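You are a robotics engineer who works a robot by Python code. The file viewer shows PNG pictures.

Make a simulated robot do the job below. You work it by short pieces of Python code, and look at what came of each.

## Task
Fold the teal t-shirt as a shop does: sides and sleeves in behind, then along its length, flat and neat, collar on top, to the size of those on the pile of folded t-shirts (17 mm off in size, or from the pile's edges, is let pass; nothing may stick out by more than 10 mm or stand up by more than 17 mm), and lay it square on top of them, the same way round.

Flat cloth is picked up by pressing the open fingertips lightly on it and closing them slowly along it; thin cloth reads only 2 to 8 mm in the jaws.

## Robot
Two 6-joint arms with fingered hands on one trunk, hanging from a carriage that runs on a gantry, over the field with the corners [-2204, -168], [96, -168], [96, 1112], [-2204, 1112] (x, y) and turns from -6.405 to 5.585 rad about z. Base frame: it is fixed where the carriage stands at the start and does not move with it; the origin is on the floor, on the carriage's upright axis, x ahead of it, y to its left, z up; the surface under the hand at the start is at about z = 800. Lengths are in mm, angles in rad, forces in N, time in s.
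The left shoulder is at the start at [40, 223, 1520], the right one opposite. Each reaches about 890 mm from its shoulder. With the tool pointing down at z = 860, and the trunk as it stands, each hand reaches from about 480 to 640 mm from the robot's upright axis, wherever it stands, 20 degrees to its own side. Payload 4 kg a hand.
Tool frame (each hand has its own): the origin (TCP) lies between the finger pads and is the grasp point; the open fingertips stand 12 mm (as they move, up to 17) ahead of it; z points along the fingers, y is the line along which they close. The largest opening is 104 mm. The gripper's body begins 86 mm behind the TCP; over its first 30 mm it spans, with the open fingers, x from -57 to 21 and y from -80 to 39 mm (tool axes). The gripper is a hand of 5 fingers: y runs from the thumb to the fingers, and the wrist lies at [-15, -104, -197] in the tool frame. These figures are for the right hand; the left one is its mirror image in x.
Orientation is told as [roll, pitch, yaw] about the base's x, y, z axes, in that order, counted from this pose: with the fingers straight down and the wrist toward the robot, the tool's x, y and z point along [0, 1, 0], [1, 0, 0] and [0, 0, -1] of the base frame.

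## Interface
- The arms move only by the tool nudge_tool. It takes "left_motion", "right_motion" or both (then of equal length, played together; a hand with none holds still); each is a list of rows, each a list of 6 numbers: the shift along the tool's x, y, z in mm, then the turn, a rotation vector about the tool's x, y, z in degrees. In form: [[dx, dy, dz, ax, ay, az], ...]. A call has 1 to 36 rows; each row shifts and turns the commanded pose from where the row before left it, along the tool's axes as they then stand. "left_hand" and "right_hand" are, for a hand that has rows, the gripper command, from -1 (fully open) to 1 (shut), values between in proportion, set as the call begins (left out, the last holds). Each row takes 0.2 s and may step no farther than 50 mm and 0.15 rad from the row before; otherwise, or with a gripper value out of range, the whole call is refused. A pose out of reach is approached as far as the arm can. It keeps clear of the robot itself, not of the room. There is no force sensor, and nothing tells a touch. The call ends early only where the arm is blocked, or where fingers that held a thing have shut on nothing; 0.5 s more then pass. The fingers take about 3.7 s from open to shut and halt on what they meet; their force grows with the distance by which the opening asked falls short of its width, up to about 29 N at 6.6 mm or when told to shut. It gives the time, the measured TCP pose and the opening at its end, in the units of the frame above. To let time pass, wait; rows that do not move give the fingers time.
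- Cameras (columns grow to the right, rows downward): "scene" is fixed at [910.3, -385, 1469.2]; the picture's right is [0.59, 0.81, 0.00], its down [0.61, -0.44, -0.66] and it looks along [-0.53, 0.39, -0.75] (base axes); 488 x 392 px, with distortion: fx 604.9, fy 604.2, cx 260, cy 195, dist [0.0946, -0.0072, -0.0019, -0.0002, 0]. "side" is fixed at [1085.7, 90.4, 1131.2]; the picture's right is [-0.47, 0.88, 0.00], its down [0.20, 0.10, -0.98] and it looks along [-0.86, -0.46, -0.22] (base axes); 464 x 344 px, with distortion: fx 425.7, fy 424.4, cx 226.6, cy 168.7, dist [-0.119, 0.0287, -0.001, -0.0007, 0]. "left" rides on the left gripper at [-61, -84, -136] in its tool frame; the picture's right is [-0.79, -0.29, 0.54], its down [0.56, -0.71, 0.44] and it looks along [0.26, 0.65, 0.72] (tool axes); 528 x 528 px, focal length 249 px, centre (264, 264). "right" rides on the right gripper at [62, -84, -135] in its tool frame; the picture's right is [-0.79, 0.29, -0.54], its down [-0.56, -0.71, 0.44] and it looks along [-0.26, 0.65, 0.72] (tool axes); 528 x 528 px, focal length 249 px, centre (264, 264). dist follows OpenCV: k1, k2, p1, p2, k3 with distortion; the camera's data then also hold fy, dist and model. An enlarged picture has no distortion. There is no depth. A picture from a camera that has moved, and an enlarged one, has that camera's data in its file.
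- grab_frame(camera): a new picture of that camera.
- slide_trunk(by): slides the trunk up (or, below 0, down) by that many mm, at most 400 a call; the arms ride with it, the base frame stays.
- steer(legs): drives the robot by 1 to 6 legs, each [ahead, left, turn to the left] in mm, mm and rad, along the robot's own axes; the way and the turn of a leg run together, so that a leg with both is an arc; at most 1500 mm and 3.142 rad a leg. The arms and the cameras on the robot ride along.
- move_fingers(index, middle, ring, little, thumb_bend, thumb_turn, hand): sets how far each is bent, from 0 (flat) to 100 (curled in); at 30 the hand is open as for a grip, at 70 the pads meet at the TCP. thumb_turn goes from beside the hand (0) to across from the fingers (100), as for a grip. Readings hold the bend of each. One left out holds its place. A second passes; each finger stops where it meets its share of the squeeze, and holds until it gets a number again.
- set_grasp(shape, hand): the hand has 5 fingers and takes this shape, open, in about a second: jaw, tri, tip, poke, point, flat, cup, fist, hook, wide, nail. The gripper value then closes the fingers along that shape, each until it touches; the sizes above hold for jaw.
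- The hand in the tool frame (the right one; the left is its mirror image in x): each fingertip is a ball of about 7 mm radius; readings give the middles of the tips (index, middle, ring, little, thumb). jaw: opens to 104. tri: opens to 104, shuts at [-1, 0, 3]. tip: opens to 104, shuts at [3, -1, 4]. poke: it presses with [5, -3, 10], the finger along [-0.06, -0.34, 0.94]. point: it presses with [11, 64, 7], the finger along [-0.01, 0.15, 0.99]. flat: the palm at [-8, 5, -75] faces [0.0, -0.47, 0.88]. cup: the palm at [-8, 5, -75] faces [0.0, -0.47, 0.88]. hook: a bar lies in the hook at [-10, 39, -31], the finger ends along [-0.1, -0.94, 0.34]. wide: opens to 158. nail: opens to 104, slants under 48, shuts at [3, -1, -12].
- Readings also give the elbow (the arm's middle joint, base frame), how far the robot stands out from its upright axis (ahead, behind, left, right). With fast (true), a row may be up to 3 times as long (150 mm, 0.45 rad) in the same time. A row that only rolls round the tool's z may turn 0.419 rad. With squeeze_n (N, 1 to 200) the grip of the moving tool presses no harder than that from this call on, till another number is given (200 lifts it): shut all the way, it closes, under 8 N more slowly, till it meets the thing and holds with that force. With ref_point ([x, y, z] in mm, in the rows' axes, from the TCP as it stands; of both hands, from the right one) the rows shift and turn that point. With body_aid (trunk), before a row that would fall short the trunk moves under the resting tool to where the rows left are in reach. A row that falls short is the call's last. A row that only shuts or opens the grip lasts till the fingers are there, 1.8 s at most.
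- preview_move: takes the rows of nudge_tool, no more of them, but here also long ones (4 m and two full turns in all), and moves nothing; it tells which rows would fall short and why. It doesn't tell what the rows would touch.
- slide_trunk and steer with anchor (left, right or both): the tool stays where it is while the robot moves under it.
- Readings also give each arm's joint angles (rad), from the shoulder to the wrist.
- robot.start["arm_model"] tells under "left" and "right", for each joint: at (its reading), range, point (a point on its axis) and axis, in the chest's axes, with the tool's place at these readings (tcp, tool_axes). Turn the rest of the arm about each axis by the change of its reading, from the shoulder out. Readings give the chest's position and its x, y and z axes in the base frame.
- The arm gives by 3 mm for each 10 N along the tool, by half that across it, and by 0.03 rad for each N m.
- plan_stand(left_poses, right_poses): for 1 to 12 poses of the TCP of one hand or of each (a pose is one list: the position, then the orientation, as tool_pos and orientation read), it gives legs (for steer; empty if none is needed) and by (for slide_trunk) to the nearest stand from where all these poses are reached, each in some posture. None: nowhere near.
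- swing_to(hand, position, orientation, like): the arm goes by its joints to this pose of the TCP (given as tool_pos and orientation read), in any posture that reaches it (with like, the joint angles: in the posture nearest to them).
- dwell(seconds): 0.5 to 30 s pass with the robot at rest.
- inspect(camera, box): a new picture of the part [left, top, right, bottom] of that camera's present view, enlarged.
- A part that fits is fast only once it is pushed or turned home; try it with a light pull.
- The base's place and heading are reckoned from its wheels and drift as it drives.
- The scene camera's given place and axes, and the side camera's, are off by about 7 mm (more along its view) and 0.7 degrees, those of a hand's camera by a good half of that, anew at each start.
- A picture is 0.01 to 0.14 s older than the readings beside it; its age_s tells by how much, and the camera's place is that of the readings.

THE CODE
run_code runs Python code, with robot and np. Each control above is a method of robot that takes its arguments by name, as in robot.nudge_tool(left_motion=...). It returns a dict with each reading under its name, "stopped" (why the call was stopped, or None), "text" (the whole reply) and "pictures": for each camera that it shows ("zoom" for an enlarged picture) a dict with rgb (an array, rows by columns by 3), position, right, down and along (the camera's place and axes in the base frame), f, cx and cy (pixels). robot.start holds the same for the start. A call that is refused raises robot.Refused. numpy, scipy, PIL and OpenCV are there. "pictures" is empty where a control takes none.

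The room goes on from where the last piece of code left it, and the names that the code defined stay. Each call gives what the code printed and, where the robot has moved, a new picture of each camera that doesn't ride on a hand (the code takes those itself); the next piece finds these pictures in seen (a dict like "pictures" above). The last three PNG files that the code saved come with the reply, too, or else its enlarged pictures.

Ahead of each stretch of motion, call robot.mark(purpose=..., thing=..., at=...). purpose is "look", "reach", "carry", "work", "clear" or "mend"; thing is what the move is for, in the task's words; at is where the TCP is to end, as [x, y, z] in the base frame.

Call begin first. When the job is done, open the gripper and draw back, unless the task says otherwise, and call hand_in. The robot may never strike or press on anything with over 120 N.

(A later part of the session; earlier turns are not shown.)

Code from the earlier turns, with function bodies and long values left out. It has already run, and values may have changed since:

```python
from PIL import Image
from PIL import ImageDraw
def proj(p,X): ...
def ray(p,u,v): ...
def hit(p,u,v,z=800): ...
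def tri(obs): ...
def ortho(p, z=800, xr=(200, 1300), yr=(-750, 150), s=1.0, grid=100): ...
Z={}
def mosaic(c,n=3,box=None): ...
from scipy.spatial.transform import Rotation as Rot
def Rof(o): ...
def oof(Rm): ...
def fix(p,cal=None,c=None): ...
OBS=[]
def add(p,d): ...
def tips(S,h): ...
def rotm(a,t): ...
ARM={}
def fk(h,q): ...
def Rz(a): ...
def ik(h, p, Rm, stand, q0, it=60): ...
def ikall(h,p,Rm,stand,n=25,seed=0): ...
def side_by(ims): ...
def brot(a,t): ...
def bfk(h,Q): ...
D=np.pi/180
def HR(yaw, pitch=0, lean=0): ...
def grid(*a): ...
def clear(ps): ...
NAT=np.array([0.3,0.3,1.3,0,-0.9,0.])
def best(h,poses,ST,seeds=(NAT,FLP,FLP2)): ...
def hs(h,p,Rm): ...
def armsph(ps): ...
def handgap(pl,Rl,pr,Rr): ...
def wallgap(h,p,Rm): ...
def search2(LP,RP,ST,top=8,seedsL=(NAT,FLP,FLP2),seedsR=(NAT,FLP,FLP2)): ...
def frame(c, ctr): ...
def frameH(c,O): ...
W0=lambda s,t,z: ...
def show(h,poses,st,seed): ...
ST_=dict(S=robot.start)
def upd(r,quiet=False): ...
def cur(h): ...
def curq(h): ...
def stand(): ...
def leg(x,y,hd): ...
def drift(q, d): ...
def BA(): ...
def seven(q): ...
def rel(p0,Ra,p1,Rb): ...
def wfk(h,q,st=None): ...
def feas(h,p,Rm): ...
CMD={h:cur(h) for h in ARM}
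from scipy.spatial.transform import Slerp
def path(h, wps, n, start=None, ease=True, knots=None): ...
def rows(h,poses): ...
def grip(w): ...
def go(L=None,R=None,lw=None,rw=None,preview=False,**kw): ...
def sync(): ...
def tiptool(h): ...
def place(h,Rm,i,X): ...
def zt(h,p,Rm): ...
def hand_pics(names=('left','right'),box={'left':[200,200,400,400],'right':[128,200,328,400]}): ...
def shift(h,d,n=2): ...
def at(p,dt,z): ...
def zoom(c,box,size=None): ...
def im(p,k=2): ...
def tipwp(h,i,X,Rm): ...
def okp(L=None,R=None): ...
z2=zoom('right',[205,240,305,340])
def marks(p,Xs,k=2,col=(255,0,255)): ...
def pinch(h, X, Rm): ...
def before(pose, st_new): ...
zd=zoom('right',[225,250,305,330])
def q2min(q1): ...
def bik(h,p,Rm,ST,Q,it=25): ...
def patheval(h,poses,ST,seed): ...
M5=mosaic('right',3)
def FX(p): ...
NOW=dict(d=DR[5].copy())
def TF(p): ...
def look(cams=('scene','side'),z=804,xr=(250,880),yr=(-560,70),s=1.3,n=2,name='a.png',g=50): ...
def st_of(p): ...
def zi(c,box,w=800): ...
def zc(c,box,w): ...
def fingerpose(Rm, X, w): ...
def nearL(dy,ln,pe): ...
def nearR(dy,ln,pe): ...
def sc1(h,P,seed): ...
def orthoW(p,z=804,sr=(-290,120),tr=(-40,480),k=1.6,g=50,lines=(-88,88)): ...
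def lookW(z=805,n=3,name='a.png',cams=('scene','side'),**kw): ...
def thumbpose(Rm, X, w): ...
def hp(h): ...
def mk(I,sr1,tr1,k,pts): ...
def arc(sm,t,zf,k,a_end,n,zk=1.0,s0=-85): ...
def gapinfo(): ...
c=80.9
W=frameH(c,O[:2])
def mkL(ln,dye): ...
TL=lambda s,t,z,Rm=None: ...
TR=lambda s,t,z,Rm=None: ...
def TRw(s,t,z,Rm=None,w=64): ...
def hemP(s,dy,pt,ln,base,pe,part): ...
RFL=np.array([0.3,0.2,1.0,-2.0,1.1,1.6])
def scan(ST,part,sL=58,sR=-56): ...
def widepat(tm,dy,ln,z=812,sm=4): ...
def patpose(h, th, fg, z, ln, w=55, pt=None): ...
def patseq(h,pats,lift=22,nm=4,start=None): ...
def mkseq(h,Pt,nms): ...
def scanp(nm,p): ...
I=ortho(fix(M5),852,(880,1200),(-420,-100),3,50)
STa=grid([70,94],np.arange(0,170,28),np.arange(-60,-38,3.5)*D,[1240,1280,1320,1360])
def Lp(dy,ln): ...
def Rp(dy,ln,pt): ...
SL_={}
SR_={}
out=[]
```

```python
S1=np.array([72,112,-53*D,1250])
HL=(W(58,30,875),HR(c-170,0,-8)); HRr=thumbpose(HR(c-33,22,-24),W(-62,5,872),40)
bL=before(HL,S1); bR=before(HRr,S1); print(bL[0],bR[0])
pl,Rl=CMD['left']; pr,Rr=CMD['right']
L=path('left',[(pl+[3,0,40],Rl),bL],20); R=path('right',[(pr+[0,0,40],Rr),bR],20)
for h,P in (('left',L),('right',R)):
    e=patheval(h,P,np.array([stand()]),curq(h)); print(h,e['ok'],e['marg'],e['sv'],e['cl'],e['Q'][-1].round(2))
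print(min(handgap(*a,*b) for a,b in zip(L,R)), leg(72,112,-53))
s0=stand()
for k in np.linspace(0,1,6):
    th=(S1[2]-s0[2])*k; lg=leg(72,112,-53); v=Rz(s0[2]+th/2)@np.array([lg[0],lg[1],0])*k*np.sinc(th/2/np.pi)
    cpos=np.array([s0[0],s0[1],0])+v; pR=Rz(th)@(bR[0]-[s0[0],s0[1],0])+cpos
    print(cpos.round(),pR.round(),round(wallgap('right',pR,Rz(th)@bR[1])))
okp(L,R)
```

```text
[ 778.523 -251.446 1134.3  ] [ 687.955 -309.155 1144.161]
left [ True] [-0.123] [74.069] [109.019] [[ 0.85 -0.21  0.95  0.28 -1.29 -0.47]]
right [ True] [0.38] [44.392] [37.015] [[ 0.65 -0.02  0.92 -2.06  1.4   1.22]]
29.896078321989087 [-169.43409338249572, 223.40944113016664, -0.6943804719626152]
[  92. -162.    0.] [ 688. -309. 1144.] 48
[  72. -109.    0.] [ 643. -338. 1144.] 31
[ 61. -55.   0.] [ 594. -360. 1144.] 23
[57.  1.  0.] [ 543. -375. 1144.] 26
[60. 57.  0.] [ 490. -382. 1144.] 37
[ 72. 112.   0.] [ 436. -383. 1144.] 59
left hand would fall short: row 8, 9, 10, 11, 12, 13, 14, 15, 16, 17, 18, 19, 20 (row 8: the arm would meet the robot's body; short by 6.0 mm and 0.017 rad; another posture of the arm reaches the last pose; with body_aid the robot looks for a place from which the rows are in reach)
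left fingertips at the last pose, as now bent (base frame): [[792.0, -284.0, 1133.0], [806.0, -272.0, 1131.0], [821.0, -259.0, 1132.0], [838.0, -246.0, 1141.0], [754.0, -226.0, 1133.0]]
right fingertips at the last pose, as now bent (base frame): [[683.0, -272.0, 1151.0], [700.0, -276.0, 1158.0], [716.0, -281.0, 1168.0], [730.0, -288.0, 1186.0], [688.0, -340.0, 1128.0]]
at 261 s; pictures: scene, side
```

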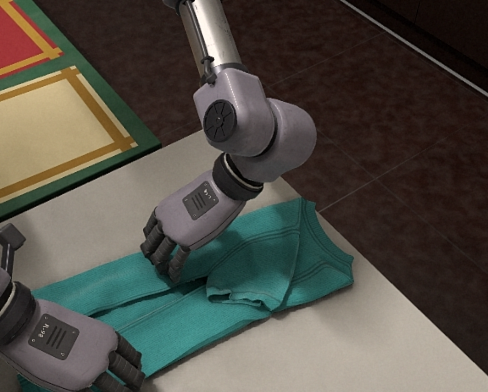

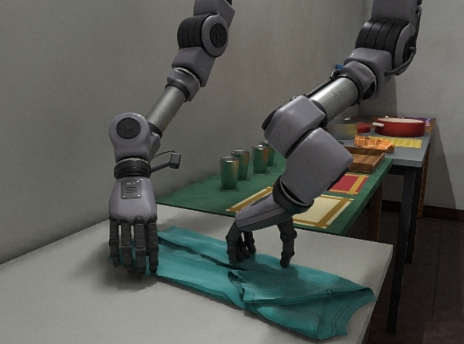

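```python
HL=(W(64,62,878),HR(c-172,0,-10)); HRr=thumbpose(HR(c-33,22,-24),W(-66,35,875),40)
bL=before(HL,S1); bR=before(HRr,S1)
mid=(pl+bL[0])/2+[25,55,-20]
L=path('left',[(pl+[3,8,40],Rl),(mid,Slerp([0,1],Rot.from_matrix([Rl,bL[1]]))(0.4).as_matrix()),bL],20); R=path('right',[(pr+[0,0,40],Rr),bR],20)
e=patheval('left',L,np.array([stand()]),curq('left')); print(e['marg'],min(handgap(*a,*b) for a,b in zip(L,R)))
if okp(L,R):
    robot.mark(purpose='reach',thing='teal t-shirt: hem',at=list(HL[0]))
    go(L,R,lw=30,rw=40)
    r=upd(robot.steer(legs=[leg(72,112,-53)]))
    r=upd(robot.slide_trunk(by=float(1250-stand()[3]))); sync()
    Ms=lookW(z=808)
```

```text
[0.078] 64.41738441873495
t 265.2 stopped None base [87.7, -162.4, -0.233] chest [91.4, -162.1, 1509.2] hd -13.21
  left [765.5, -221.5, 1139.1] [-10.   -0.1 -51.6] w 29.1 q [ 0.79 -0.15  1.09  0.36 -1.41 -0.5 ]
  right [668.7, -283.9, 1147.6] [-23.8 -21.9  87.5] w 39.4 q [ 0.57 -0.06  1.07 -2.11  1.41  1.3 ]
   left meas-cmd [-1.9 -0.6  1.8] [-0.1 -0.1 -0.3] tips [[773.0, -243.5, 1136.3], [786.2, -233.3, 1133.7], [801.0, -221.6, 1134.4], [751.0, -203.6, 1135.9]]
   right meas-cmd [-0.5  1.5  0.4] [-0.1  0.2 -0.1] tips [[663.7, -255.7, 1151.4], [681.0, -259.8, 1157.3], [695.2, -262.9, 1168.1], [669.8, -308.3, 1134.5]]
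t 267.6 stopped None base [73.8, 107.4, -0.91] chest [69.5, 107.1, 1509.2] hd -52.34
  left [554.9, -364.7, 1138.8] [-10.   -0.1 -90.8] w 29.1 q [ 0.79 -0.15  1.09  0.37 -1.41 -0.5 ]
  right [440.5, -351.9, 1147.7] [-23.8 -22.   48.8] w 39.4 q [ 0.57 -0.06  1.06 -2.11  1.42  1.29]
t 271.2 stopped None base [73.9, 107.8, -0.912] chest [69.7, 107.3, 1249.9] hd -52.36
  left [555.1, -364.7, 880.7] [-10.   -0.1 -90.8] w 29.1 q [ 0.79 -0.15  1.09  0.37 -1.41 -0.5 ]
  right [440.2, -351.9, 889.8] [-23.9 -22.   48.8] w 39.4 q [ 0.57 -0.06  1.06 -2.11  1.42  1.29]
at 271 s; pictures: scene, side, a.png
```

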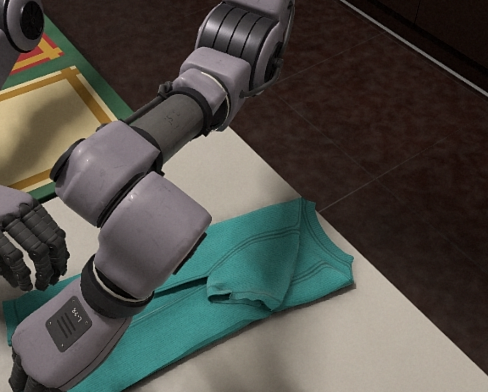

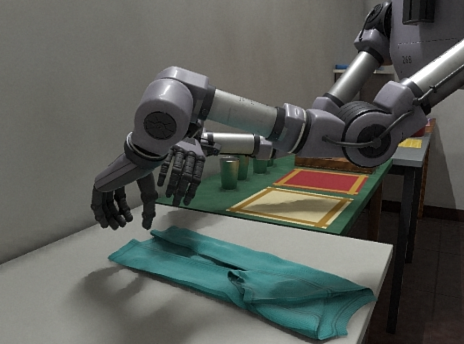

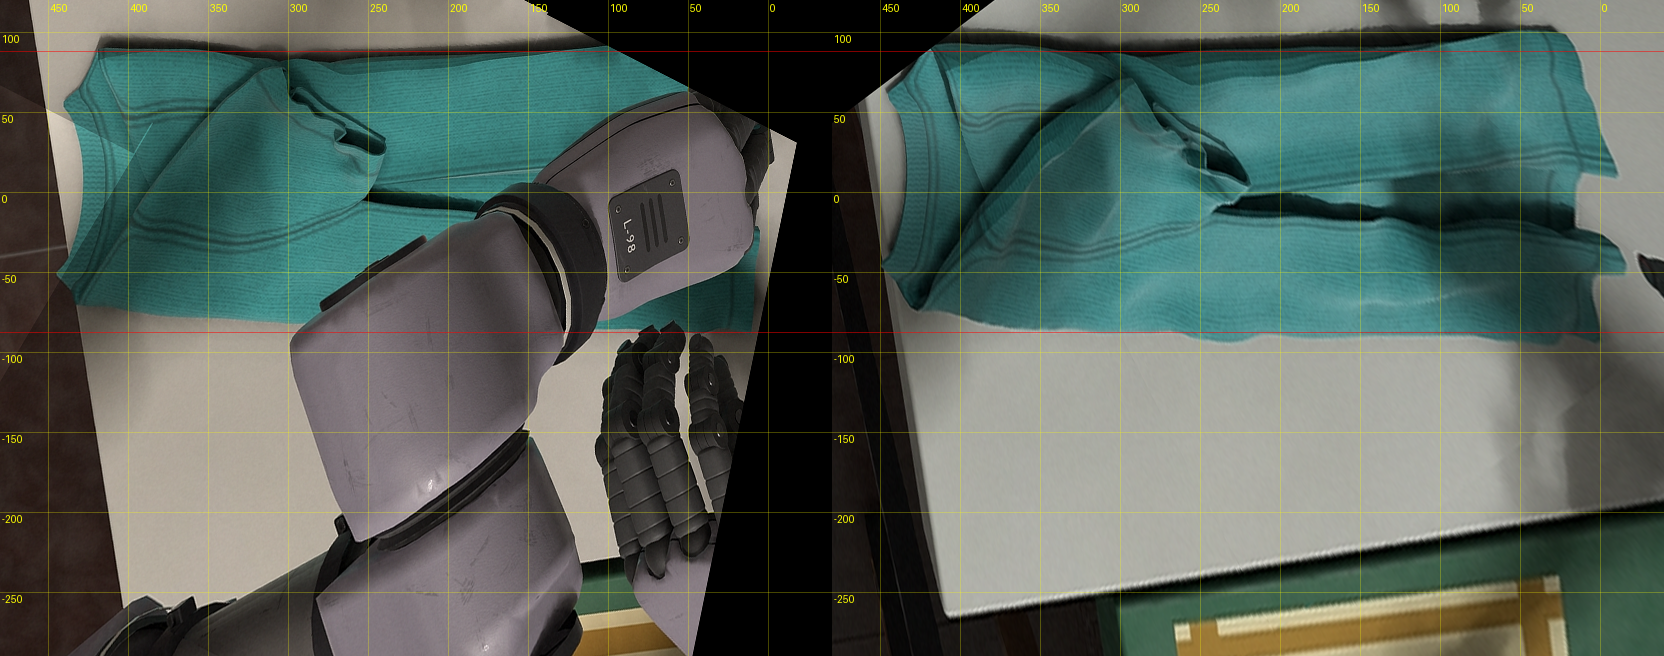

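```python
HLp=mosaic('left',2); HRp=mosaic('right',2)
side_by([Image.fromarray(HLp['rgb']),Image.fromarray(HRp['rgb'])]).save('b.png')
side_by([orthoW(TF(p),806,(-140,140),(-40,300),2.4,20) for p in (HLp,HRp)]).save('a.png')
S=ST_['S']
sd=TF(Ms['side']); sc=TF(Ms['scene'])
I=Image.fromarray(Ms['side']['rgb']); d=ImageDraw.Draw(I); I2=Image.fromarray(Ms['scene']['rgb']); d2=ImageDraw.Draw(I2)
for h in ARM:
    for (u_,v_) in proj(sd,tips(S,h)): d.ellipse([u_-10,v_-10,u_+10,v_+10],outline=(255,0,0))
    for (u_,v_) in proj(sc,tips(S,h)): d2.ellipse([u_-16,v_-16,u_+16,v_+16],outline=(255,0,0))
side_by([I.crop((250,500,650,780)).resize((1200,840),Image.BICUBIC),I2.crop((0,680,250,960)).resize((750,840),Image.BICUBIC)]).save('c.png')
```

```text
at 271 s; pictures: a.png, c.png
```

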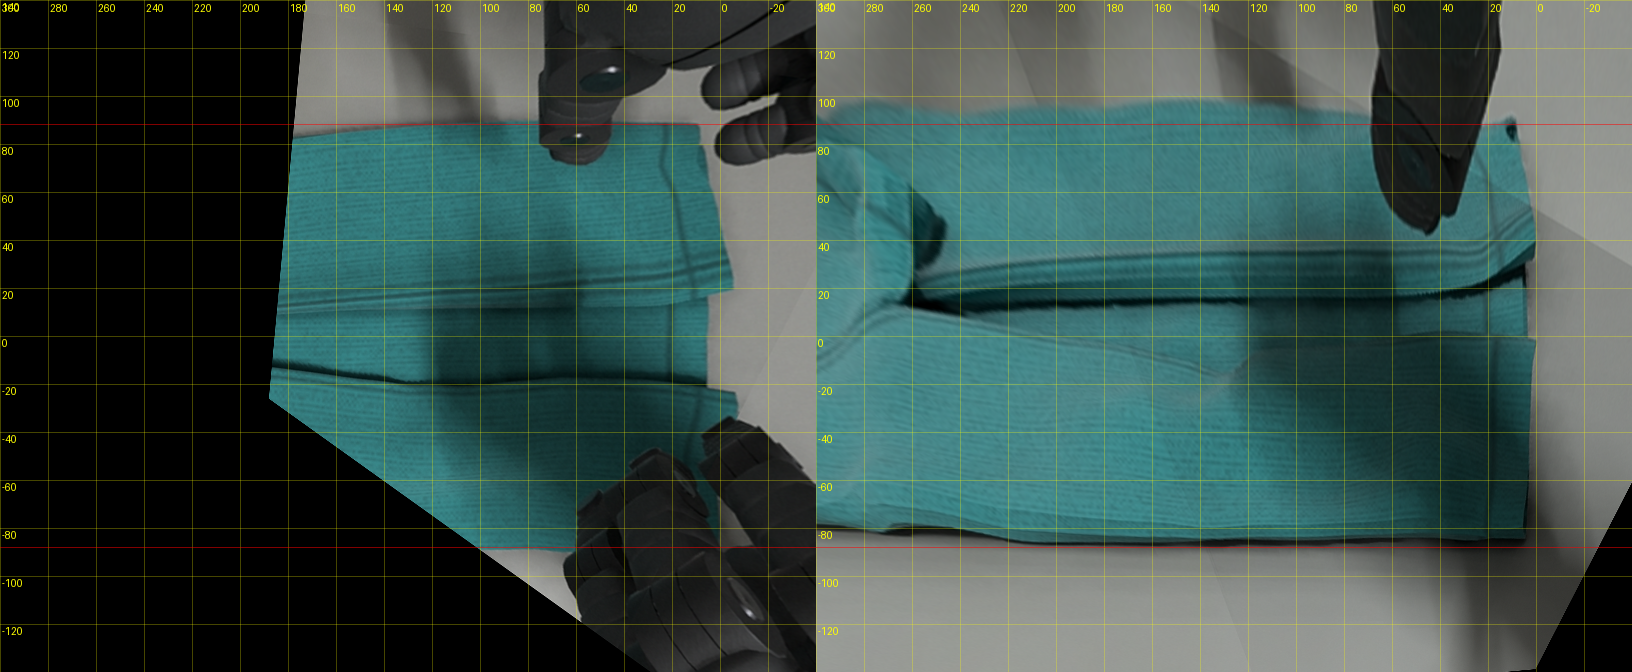

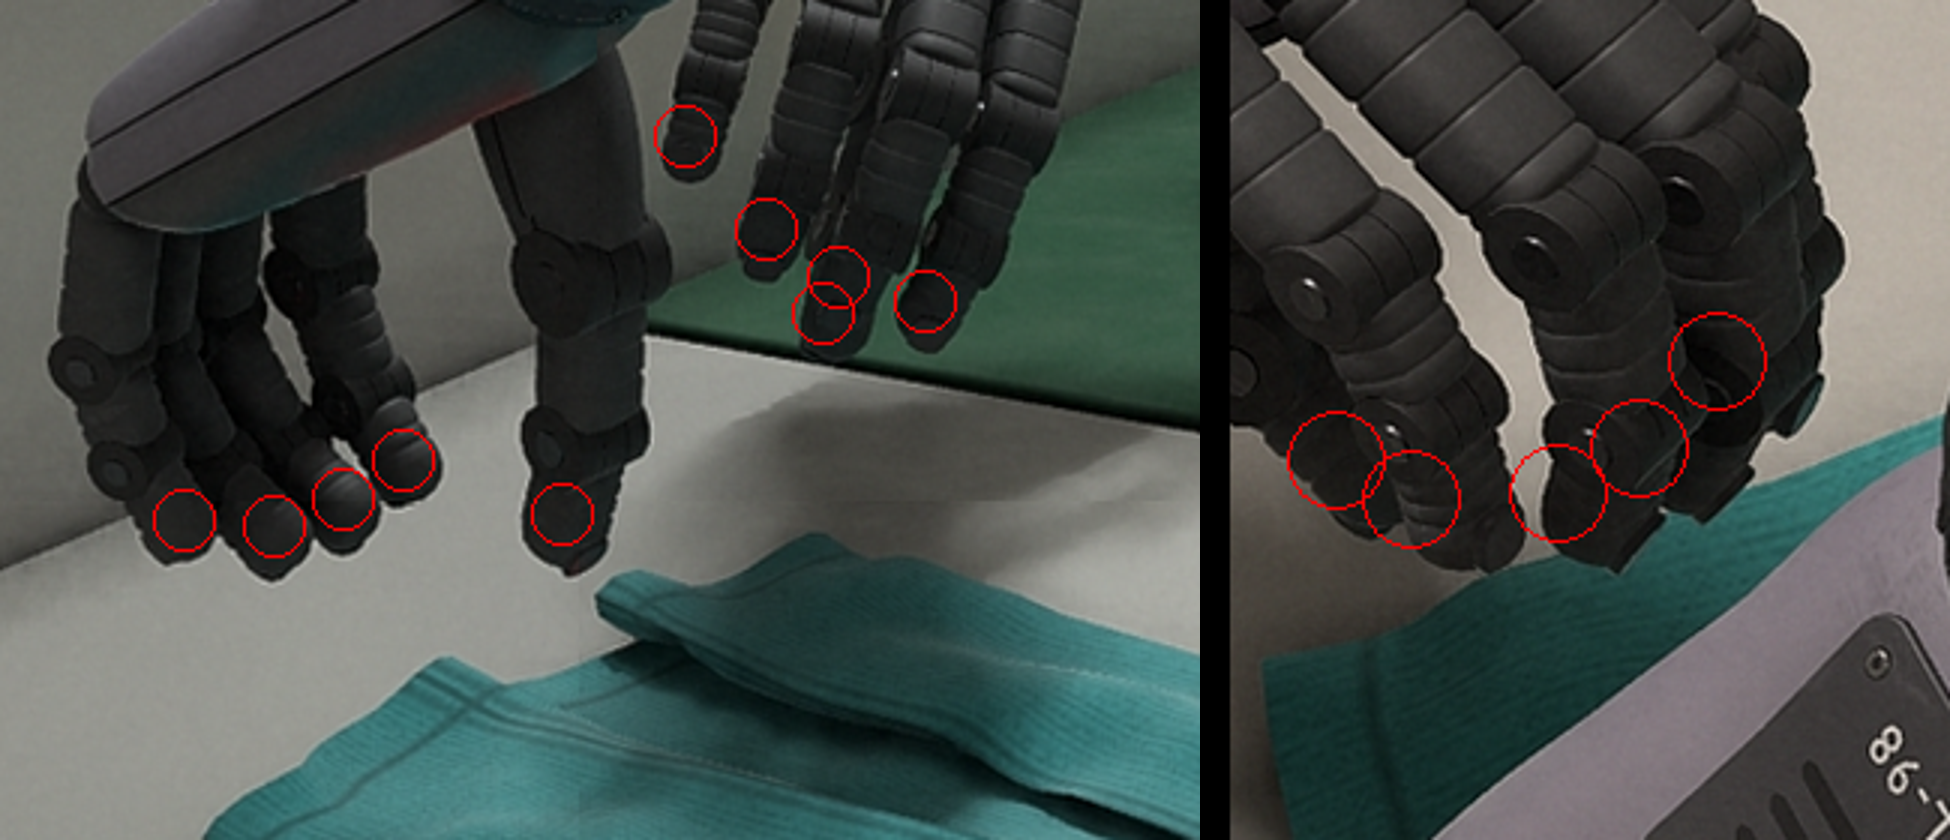

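```python
NOW['d']=NOW['d']+np.array([8.5,3.5,0]); O=W(0,0,0)-[8.5,3.5,0]; W=frameH(c,O[:2])
RL=HR(c-175,0,-6)
GL=thumbpose(RL,W(56,45,810.3),30)
L=path('left',[(GL[0]+[0,2,22],RL),GL],8)
uL=RL[:,1]*[1,1,0]
L2=[(GL[0]-min(2.5*i,13)*uL,RL) for i in range(1,10)]
if okp(L+L2):
    robot.mark(purpose='reach',thing='teal t-shirt: hem',at=list(GL[0]))
    go(L)
    a=hand_pics(('left',),box={'left':[190,220,410,440]})[0]
    go(L2,lw=0)
    b=hand_pics(('left',),box={'left':[190,220,410,440]})[0]
    side_by([a,b]).save('d.png'); gapinfo()
    zi('side',[90,215,190,285],1000)[0].save('a.png')
```

```text
t 273.4 stopped None base [73.9, 107.8, -0.912] chest [69.7, 107.3, 1250.1] hd -52.36
  left [533.8, -408.1, 814.3] [ -6.2   0.1 -94. ] w 29.4 q [ 0.92 -0.21  0.64  0.33 -1.08 -0.64]
  right [440.3, -351.9, 889.0] [-23.9 -22.   48.8] w 39.4 q [ 0.57 -0.06  1.06 -2.11  1.42  1.29]
   left meas-cmd [ 0.5 -0.5  1.2] [0.1 0.2 0.1] tips [[524.7, -429.4, 810.9], [541.5, -430.8, 809.4], [560.2, -432.1, 811.4], [535.4, -385.1, 811.2]]
t 275.4 stopped None base [73.9, 107.8, -0.912] chest [69.8, 107.2, 1250.0] hd -52.36
  left [534.4, -395.9, 814.8] [ -6.   0. -94.] w 0.0 q [ 0.84 -0.21  0.77  0.31 -1.14 -0.63]
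  right [440.4, -352.0, 889.0] [-23.9 -22.   48.8] w 39.4 q [ 0.57 -0.06  1.06 -2.11  1.42  1.29]
   left meas-cmd [ 0.2 -1.2  1.7] [0.  0.  0.1] tips [[528.3, -397.7, 811.1], [543.8, -400.4, 808.4], [559.9, -397.3, 811.8], [535.7, -389.2, 812.1]]
left thumb-index 11.3 thumb-middle 14.3 0.0
right thumb-index 55.7 thumb-middle 54.8 39.4
at 276 s; pictures: scene, side, d.png, a.png
```

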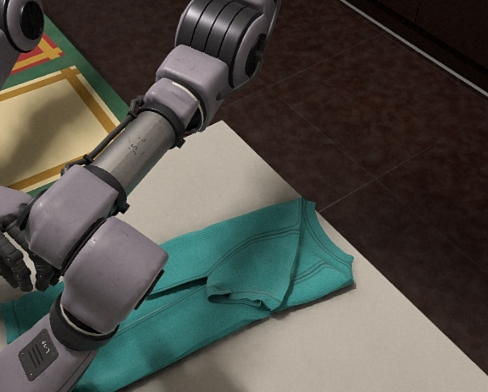

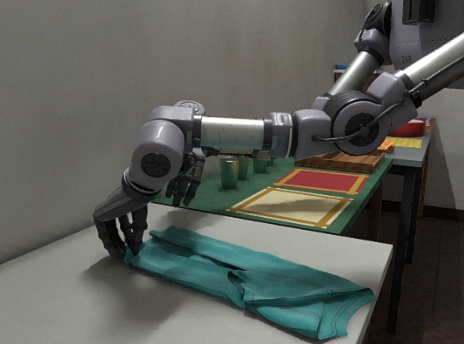

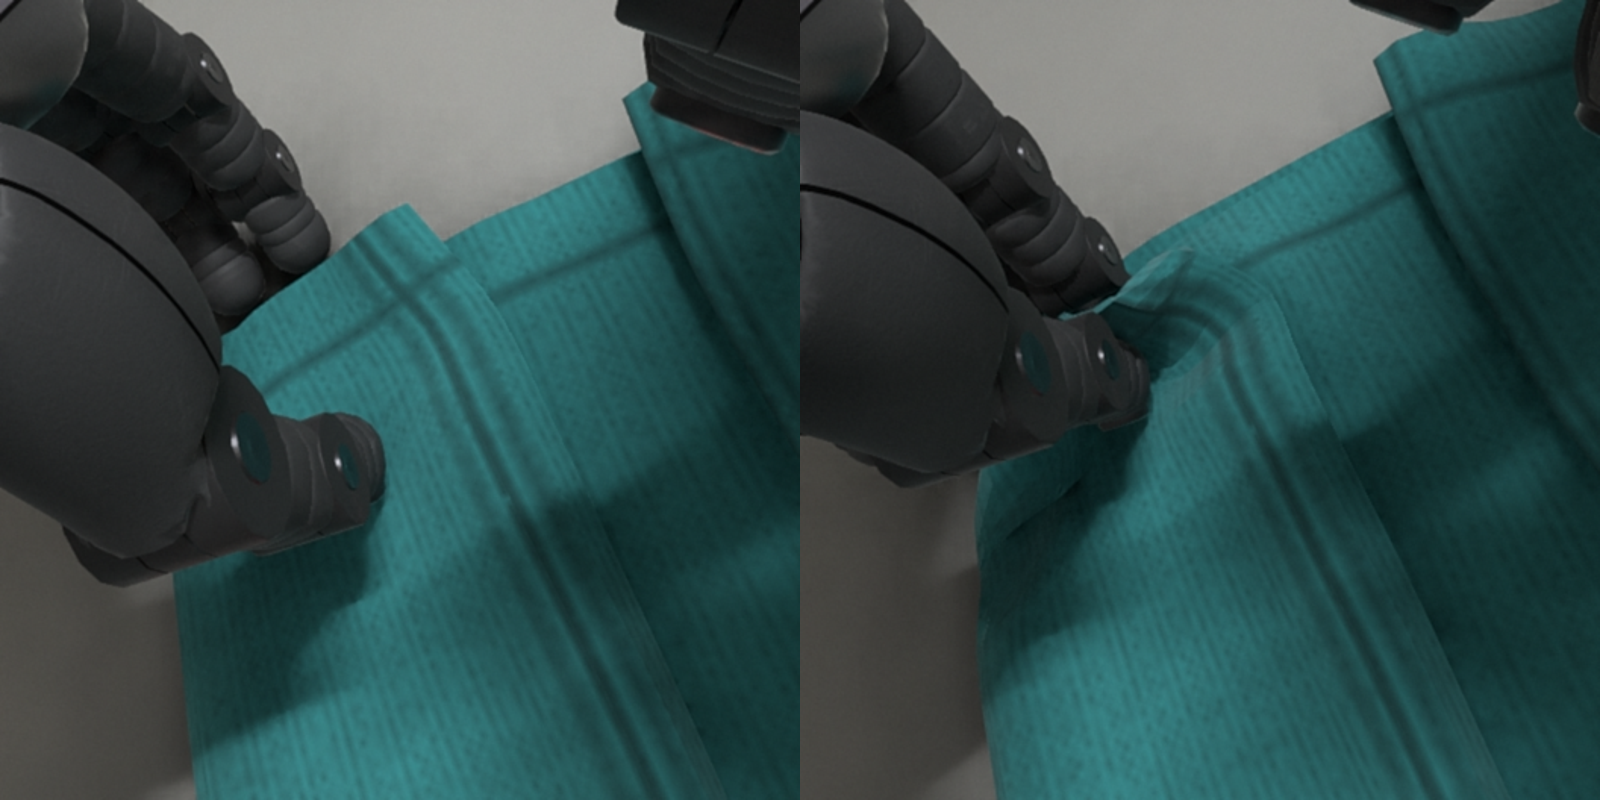

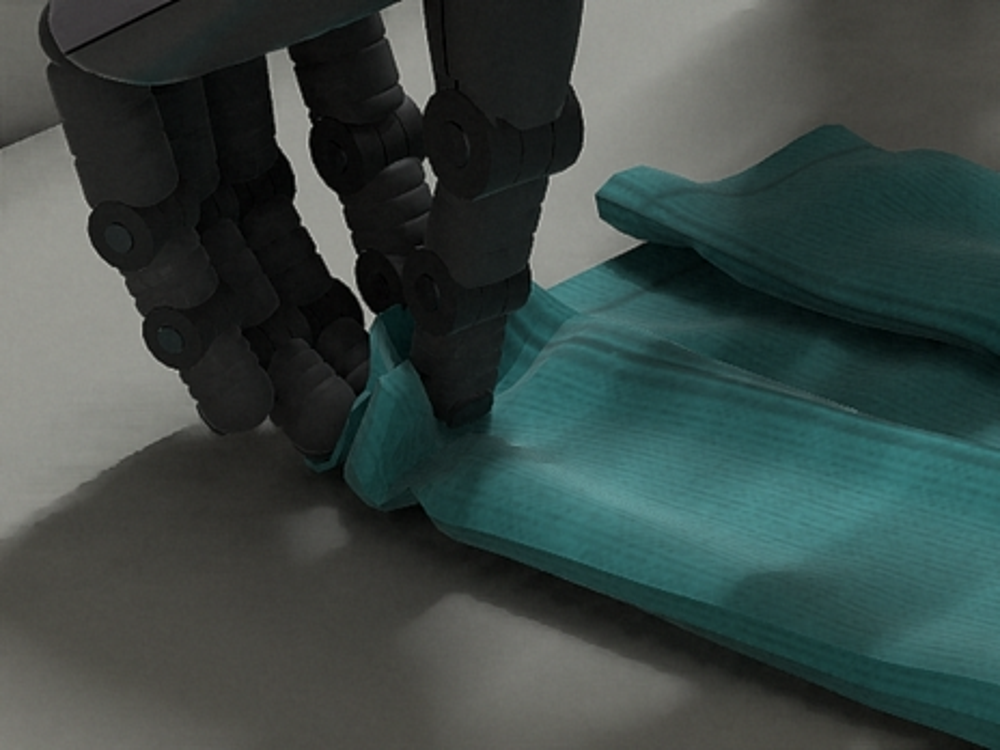

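```python
RR=HR(c-33,22,-24)
L=path('left',[(W(57,42,858),HR(c-172,3,-14))],8)
R=path('right',[thumbpose(RR,W(-45,-12,850),40),thumbpose(RR,W(-35,-16,826),40)],8)
print(min(handgap(*a,*b) for a,b in zip(L,R)),wallgap('right',*R[-1]))
if okp(L,R):
    robot.mark(purpose='work',thing='teal t-shirt: lift the hem',at=list(L[-1][0]))
    go(L,R); gapinfo()
    side_by(hand_pics(box={'left':[190,180,450,440],'right':[78,200,378,500]})).save('d.png')
    zi('side',[90,195,210,285],1100)[0].save('a.png')
```

```text
27.1865750991363 30.0801374383027
t 277.7 stopped None base [73.9, 107.8, -0.912] chest [69.6, 107.2, 1250.0] hd -52.37
  left [534.7, -387.9, 857.1] [-14.1  -3.2 -91.2] w 0.0 q [ 0.81 -0.16  0.96  0.45 -1.3  -0.53]
  right [451.0, -411.0, 838.3] [-23.8 -22.2  47.8] w 39.4 q [ 0.78 -0.01  0.53 -2.    1.28  0.99]
   left meas-cmd [-0.5 -0.1 -0.9] [-0.2  0.1 -0.1] tips [[528.3, -390.1, 854.4], [543.3, -392.3, 849.6], [559.5, -388.4, 850.5], [535.3, -382.7, 853.3]]
   right meas-cmd [-0.1  0.2 -0.6] [ 0.3 -0.  -0. ] tips [[465.2, -386.1, 842.3], [475.8, -400.3, 848.2], [484.7, -411.8, 858.9], [436.3, -430.4, 825.0]]
left thumb-index 10.2 thumb-middle 13.0 0.0
right thumb-index 55.7 thumb-middle 54.8 39.4
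at 278 s; pictures: scene, side, d.png, a.png
```

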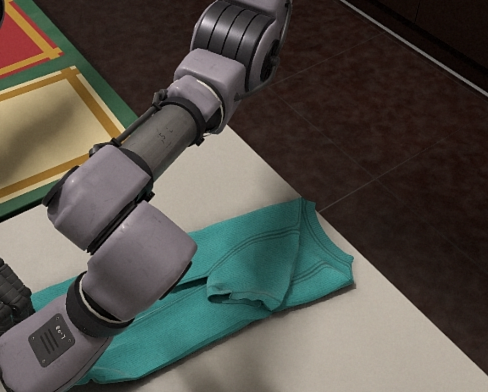

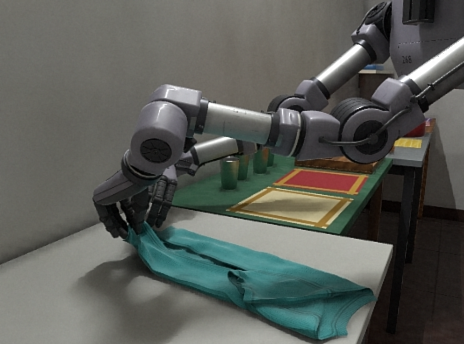

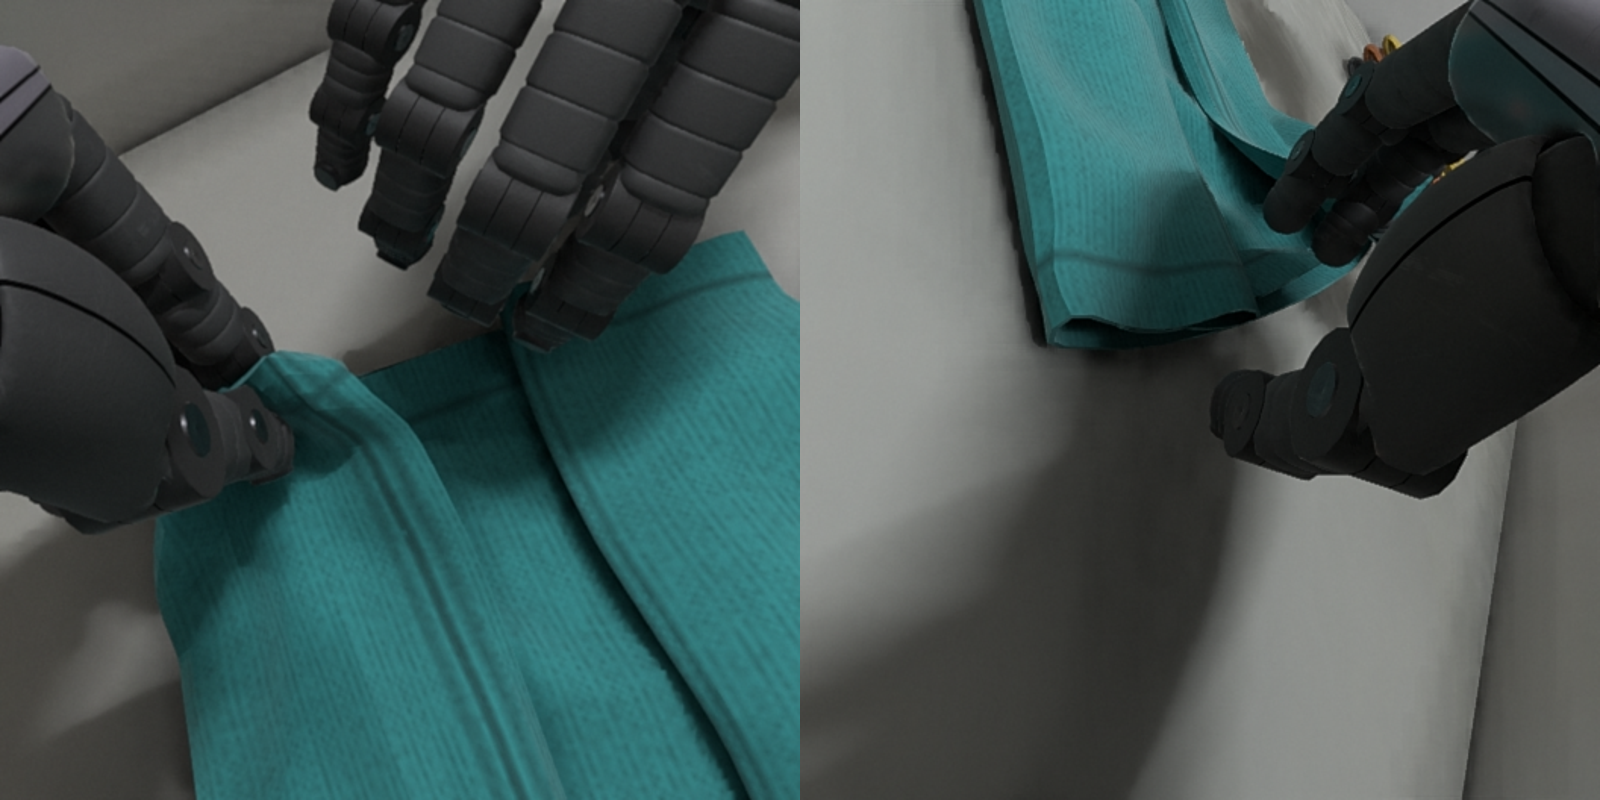

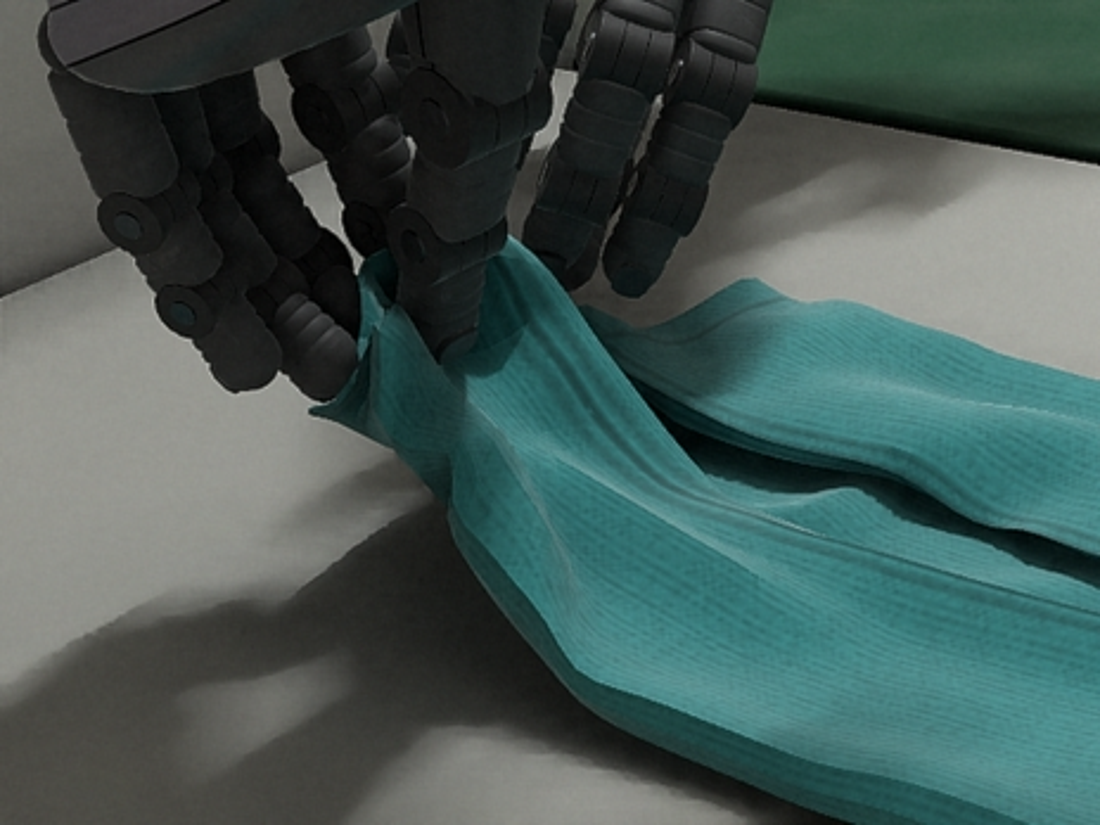

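```python
LB=zc('left',[190,180,450,440],800); RB=zc('right',[78,200,378,500],800)
def curve(Pa,ptsa,Pb,ptsb):
    # intersect rays of curve a with the surface of rays of curve b
    pb=np.array(ptsb,float); tt=np.linspace(0,len(pb)-1,200); pb=np.c_[np.interp(tt,range(len(pb)),pb[:,0]),np.interp(tt,range(len(pb)),pb[:,1])]
    for a in ptsa:
        rs=[tri([(Pa,*a),(Pb,*b)]) for b in pb[::2]]; i=int(np.argmin([r[1].sum() for r in rs])); print(a,st_of(rs[i][0]),rs[i][1],pb[2*i].round())
curve(LB,[(365,375),(435,352),(505,330)],RB,[(250,346),(330,345),(400,335),(455,318),(510,298),(560,268)])
for b in [(250,346),(330,345),(400,335),(455,318),(510,298),(560,268)]: print(b,[st_of(hit(RB,*b,z)).tolist() for z in (801,810,820)])
print([st_of(p) for p in tips(ST_['S'],'right')]); print([st_of(p) for p in tips(ST_['S'],'left')])
zi('right',[150,260,310,360],1200)[0].save('a.png')
```

```text
(365, 375) [ 32.4  16.6 816.3] [0. 0.] [486. 307.]
(435, 352) [ 12.   12.8 809.9] [0.1 0.1] [445. 321.]
(505, 330) [ -8.8   9.6 804.3] [0.2 0.2] [397. 335.]
(250, 346) [[-63.6, 7.0, 801.0], [-73.8, 3.5, 810.0], [-85.2, -0.3, 820.0]]
(330, 345) [[-36.1, 7.7, 801.0], [-48.9, 4.1, 810.0], [-63.0, 0.2, 820.0]]
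(400, 335) [[-1.5, 11.3, 801.0], [-17.4, 7.5, 810.0], [-35.0, 3.2, 820.0]]
(455, 318) [[39.0, 18.8, 801.0], [19.4, 14.3, 810.0], [-2.3, 9.2, 820.0]]
(510, 298) [[100.5, 31.4, 801.0], [75.3, 25.7, 810.0], [47.4, 19.4, 820.0]]
(560, 268) [[200.5, 58.6, 801.0], [166.2, 50.4, 810.0], [128.1, 41.4, 820.0]]
[array([-12.4,  32.6, 842.3]), array([  0.4,  20.2, 848.2]), array([ 11. ,  10.3, 858.9]), array([ 18.8,  -4.2, 877.9]), array([-33.9, -15.7, 825. ])]
[array([ 50.5,  38.6, 854.4]), array([ 65.7,  38.8, 849.6]), array([ 81.2,  45.3, 850.5]), array([100.7,  46.7, 858.6]), array([ 56.3,  47. , 853.3])]
at 278 s; pictures: a.png
```

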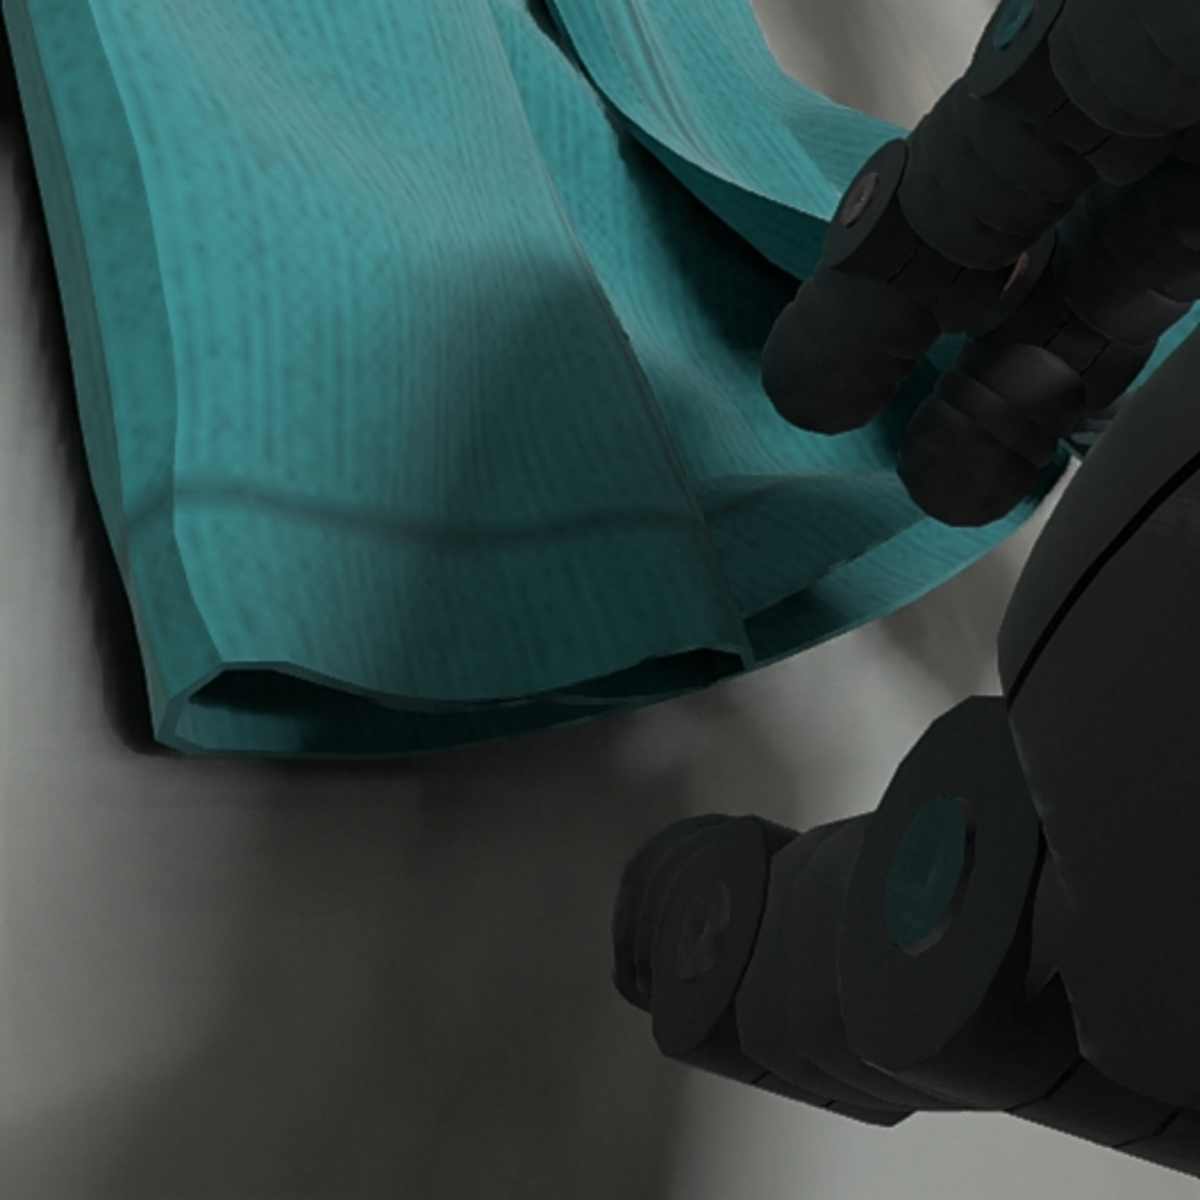

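```python
L=path('left',[(W(56,68,912),HR(c-172,6,-16))],6)
if okp(L):
    go(L); gapinfo()
    LB=zc('left',[200,160,528,488],800); RB=zc('right',[120,200,340,420],800)
    side_by([Image.fromarray(LB['rgb']),Image.fromarray(RB['rgb'])]).save('d.png')
    SB=zc('side',[90,180,230,285],1100); Image.fromarray(SB['rgb']).save('a.png')
```

```text
t 279.3 stopped None base [73.9, 107.8, -0.912] chest [69.6, 107.3, 1250.0] hd -52.37
  left [538.3, -361.3, 910.7] [-15.8  -5.8 -91. ] w 0.0 q [ 0.74 -0.13  1.25  0.52 -1.48 -0.44]
  right [450.7, -410.8, 838.1] [-23.7 -22.1  47.8] w 39.4 q [ 0.78 -0.01  0.53 -2.    1.28  0.99]
   left meas-cmd [-0.   0.7 -1.3] [ 0.2 -0.2  0.1] tips [[531.8, -363.6, 908.3], [546.7, -366.0, 903.1], [562.9, -362.1, 903.4], [538.7, -356.3, 906.6]]
left thumb-index 10.2 thumb-middle 13.0 0.0
right thumb-index 55.7 thumb-middle 54.8 39.4
at 280 s; pictures: scene, side, d.png, a.png
```

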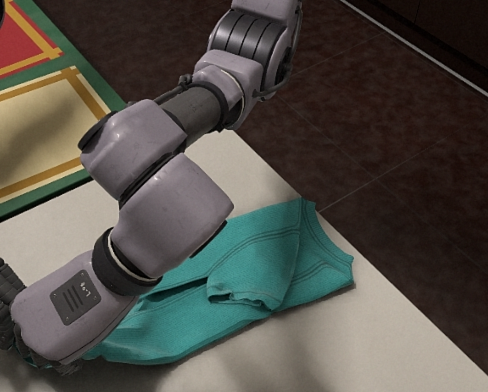

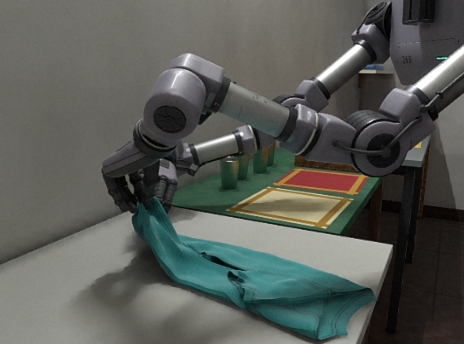

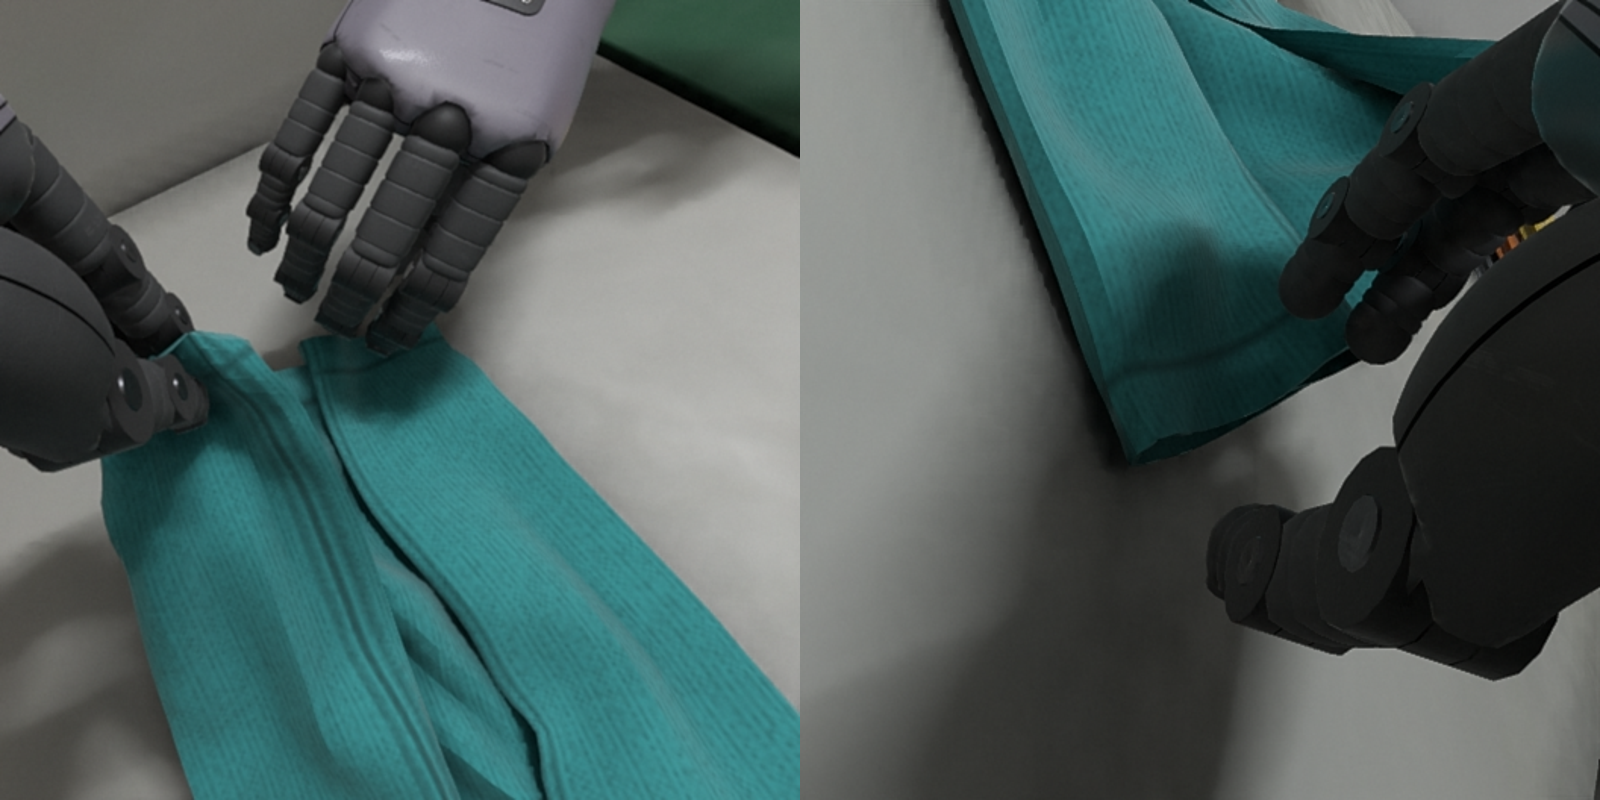

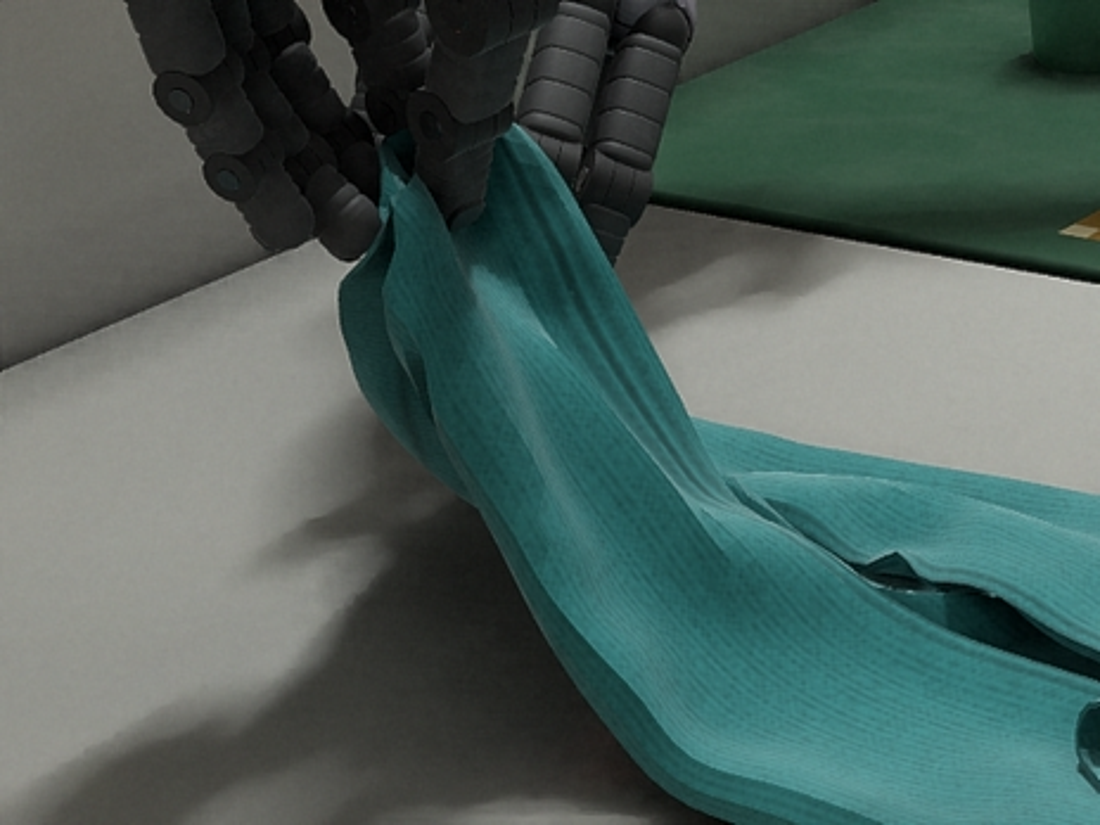

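```python
X,r=tri([(LB,437,325),(RB,332,462)]); print('corner',st_of(X),r)
for b in [(332,462),(400,440),(480,405),(555,365)]: print(b,[st_of(hit(RB,*b,z)).tolist() for z in (801,810,820,830)])
for a in [(437,325),(365,335),(302,342),(300,367),(272,371)]: print(a,[st_of(hit(LB,*a,z)).tolist() for z in (805,815,825,835)])
curve(LB,[(400,330),(365,335),(330,338),(302,342)],RB,[(332,462),(400,440),(480,405),(555,365),(620,325)])
curve(LB,[(300,367),(272,371)],RB,[(332,462),(400,440),(480,405),(555,365),(620,325)])
```

```text
corner [-39.5   9.8 807.4] [4.2 4.2]
(332, 462) [[-25.5, 9.7, 801.0], [-39.2, 6.0, 810.0], [-54.5, 1.9, 820.0], [-69.8, -2.2, 830.0]]
(400, 440) [[2.6, 15.5, 801.0], [-13.7, 11.3, 810.0], [-31.8, 6.6, 820.0], [-50.0, 1.9, 830.0]]
(480, 405) [[51.0, 27.8, 801.0], [30.3, 22.5, 810.0], [7.2, 16.6, 820.0], [-15.8, 10.6, 830.0]]
(555, 365) [[125.4, 49.3, 801.0], [97.9, 42.0, 810.0], [67.3, 33.9, 820.0], [36.7, 25.8, 830.0]]
(437, 325) [[-41.7, 12.6, 805.0], [-39.0, 18.7, 815.0], [-36.4, 24.9, 825.0], [-33.8, 31.0, 835.0]]
(365, 335) [[-11.6, 6.9, 805.0], [-10.2, 13.2, 815.0], [-8.8, 19.6, 825.0], [-7.4, 25.9, 835.0]]
(302, 342) [[16.0, 0.7, 805.0], [16.3, 7.3, 815.0], [16.6, 13.9, 825.0], [16.9, 20.5, 835.0]]
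(300, 367) [[20.7, 13.1, 805.0], [20.8, 19.2, 815.0], [20.9, 25.3, 825.0], [21.0, 31.4, 835.0]]
(272, 371) [[33.3, 10.9, 805.0], [32.9, 17.1, 815.0], [32.5, 23.3, 825.0], [32.1, 29.5, 835.0]]
(400, 330) [-26.6   9.2 804.3] [0. 0.] [343. 458.]
(365, 335) [-10.5  12.1 813.1] [0. 0.] [420. 431.]
(330, 338) [  4.9  16.2 825.2] [0.1 0.1] [496. 397.]
(302, 342) [ 16.8  20.2 834.5] [0.1 0.1] [547. 369.]
(300, 367) [ 20.7  20.1 816.2] [0.1 0.1] [487. 401.]
(272, 371) [ 32.4  24.3 826.5] [0. 0.] [538. 374.]
at 280 s; pictures: none, as the robot has not moved
```

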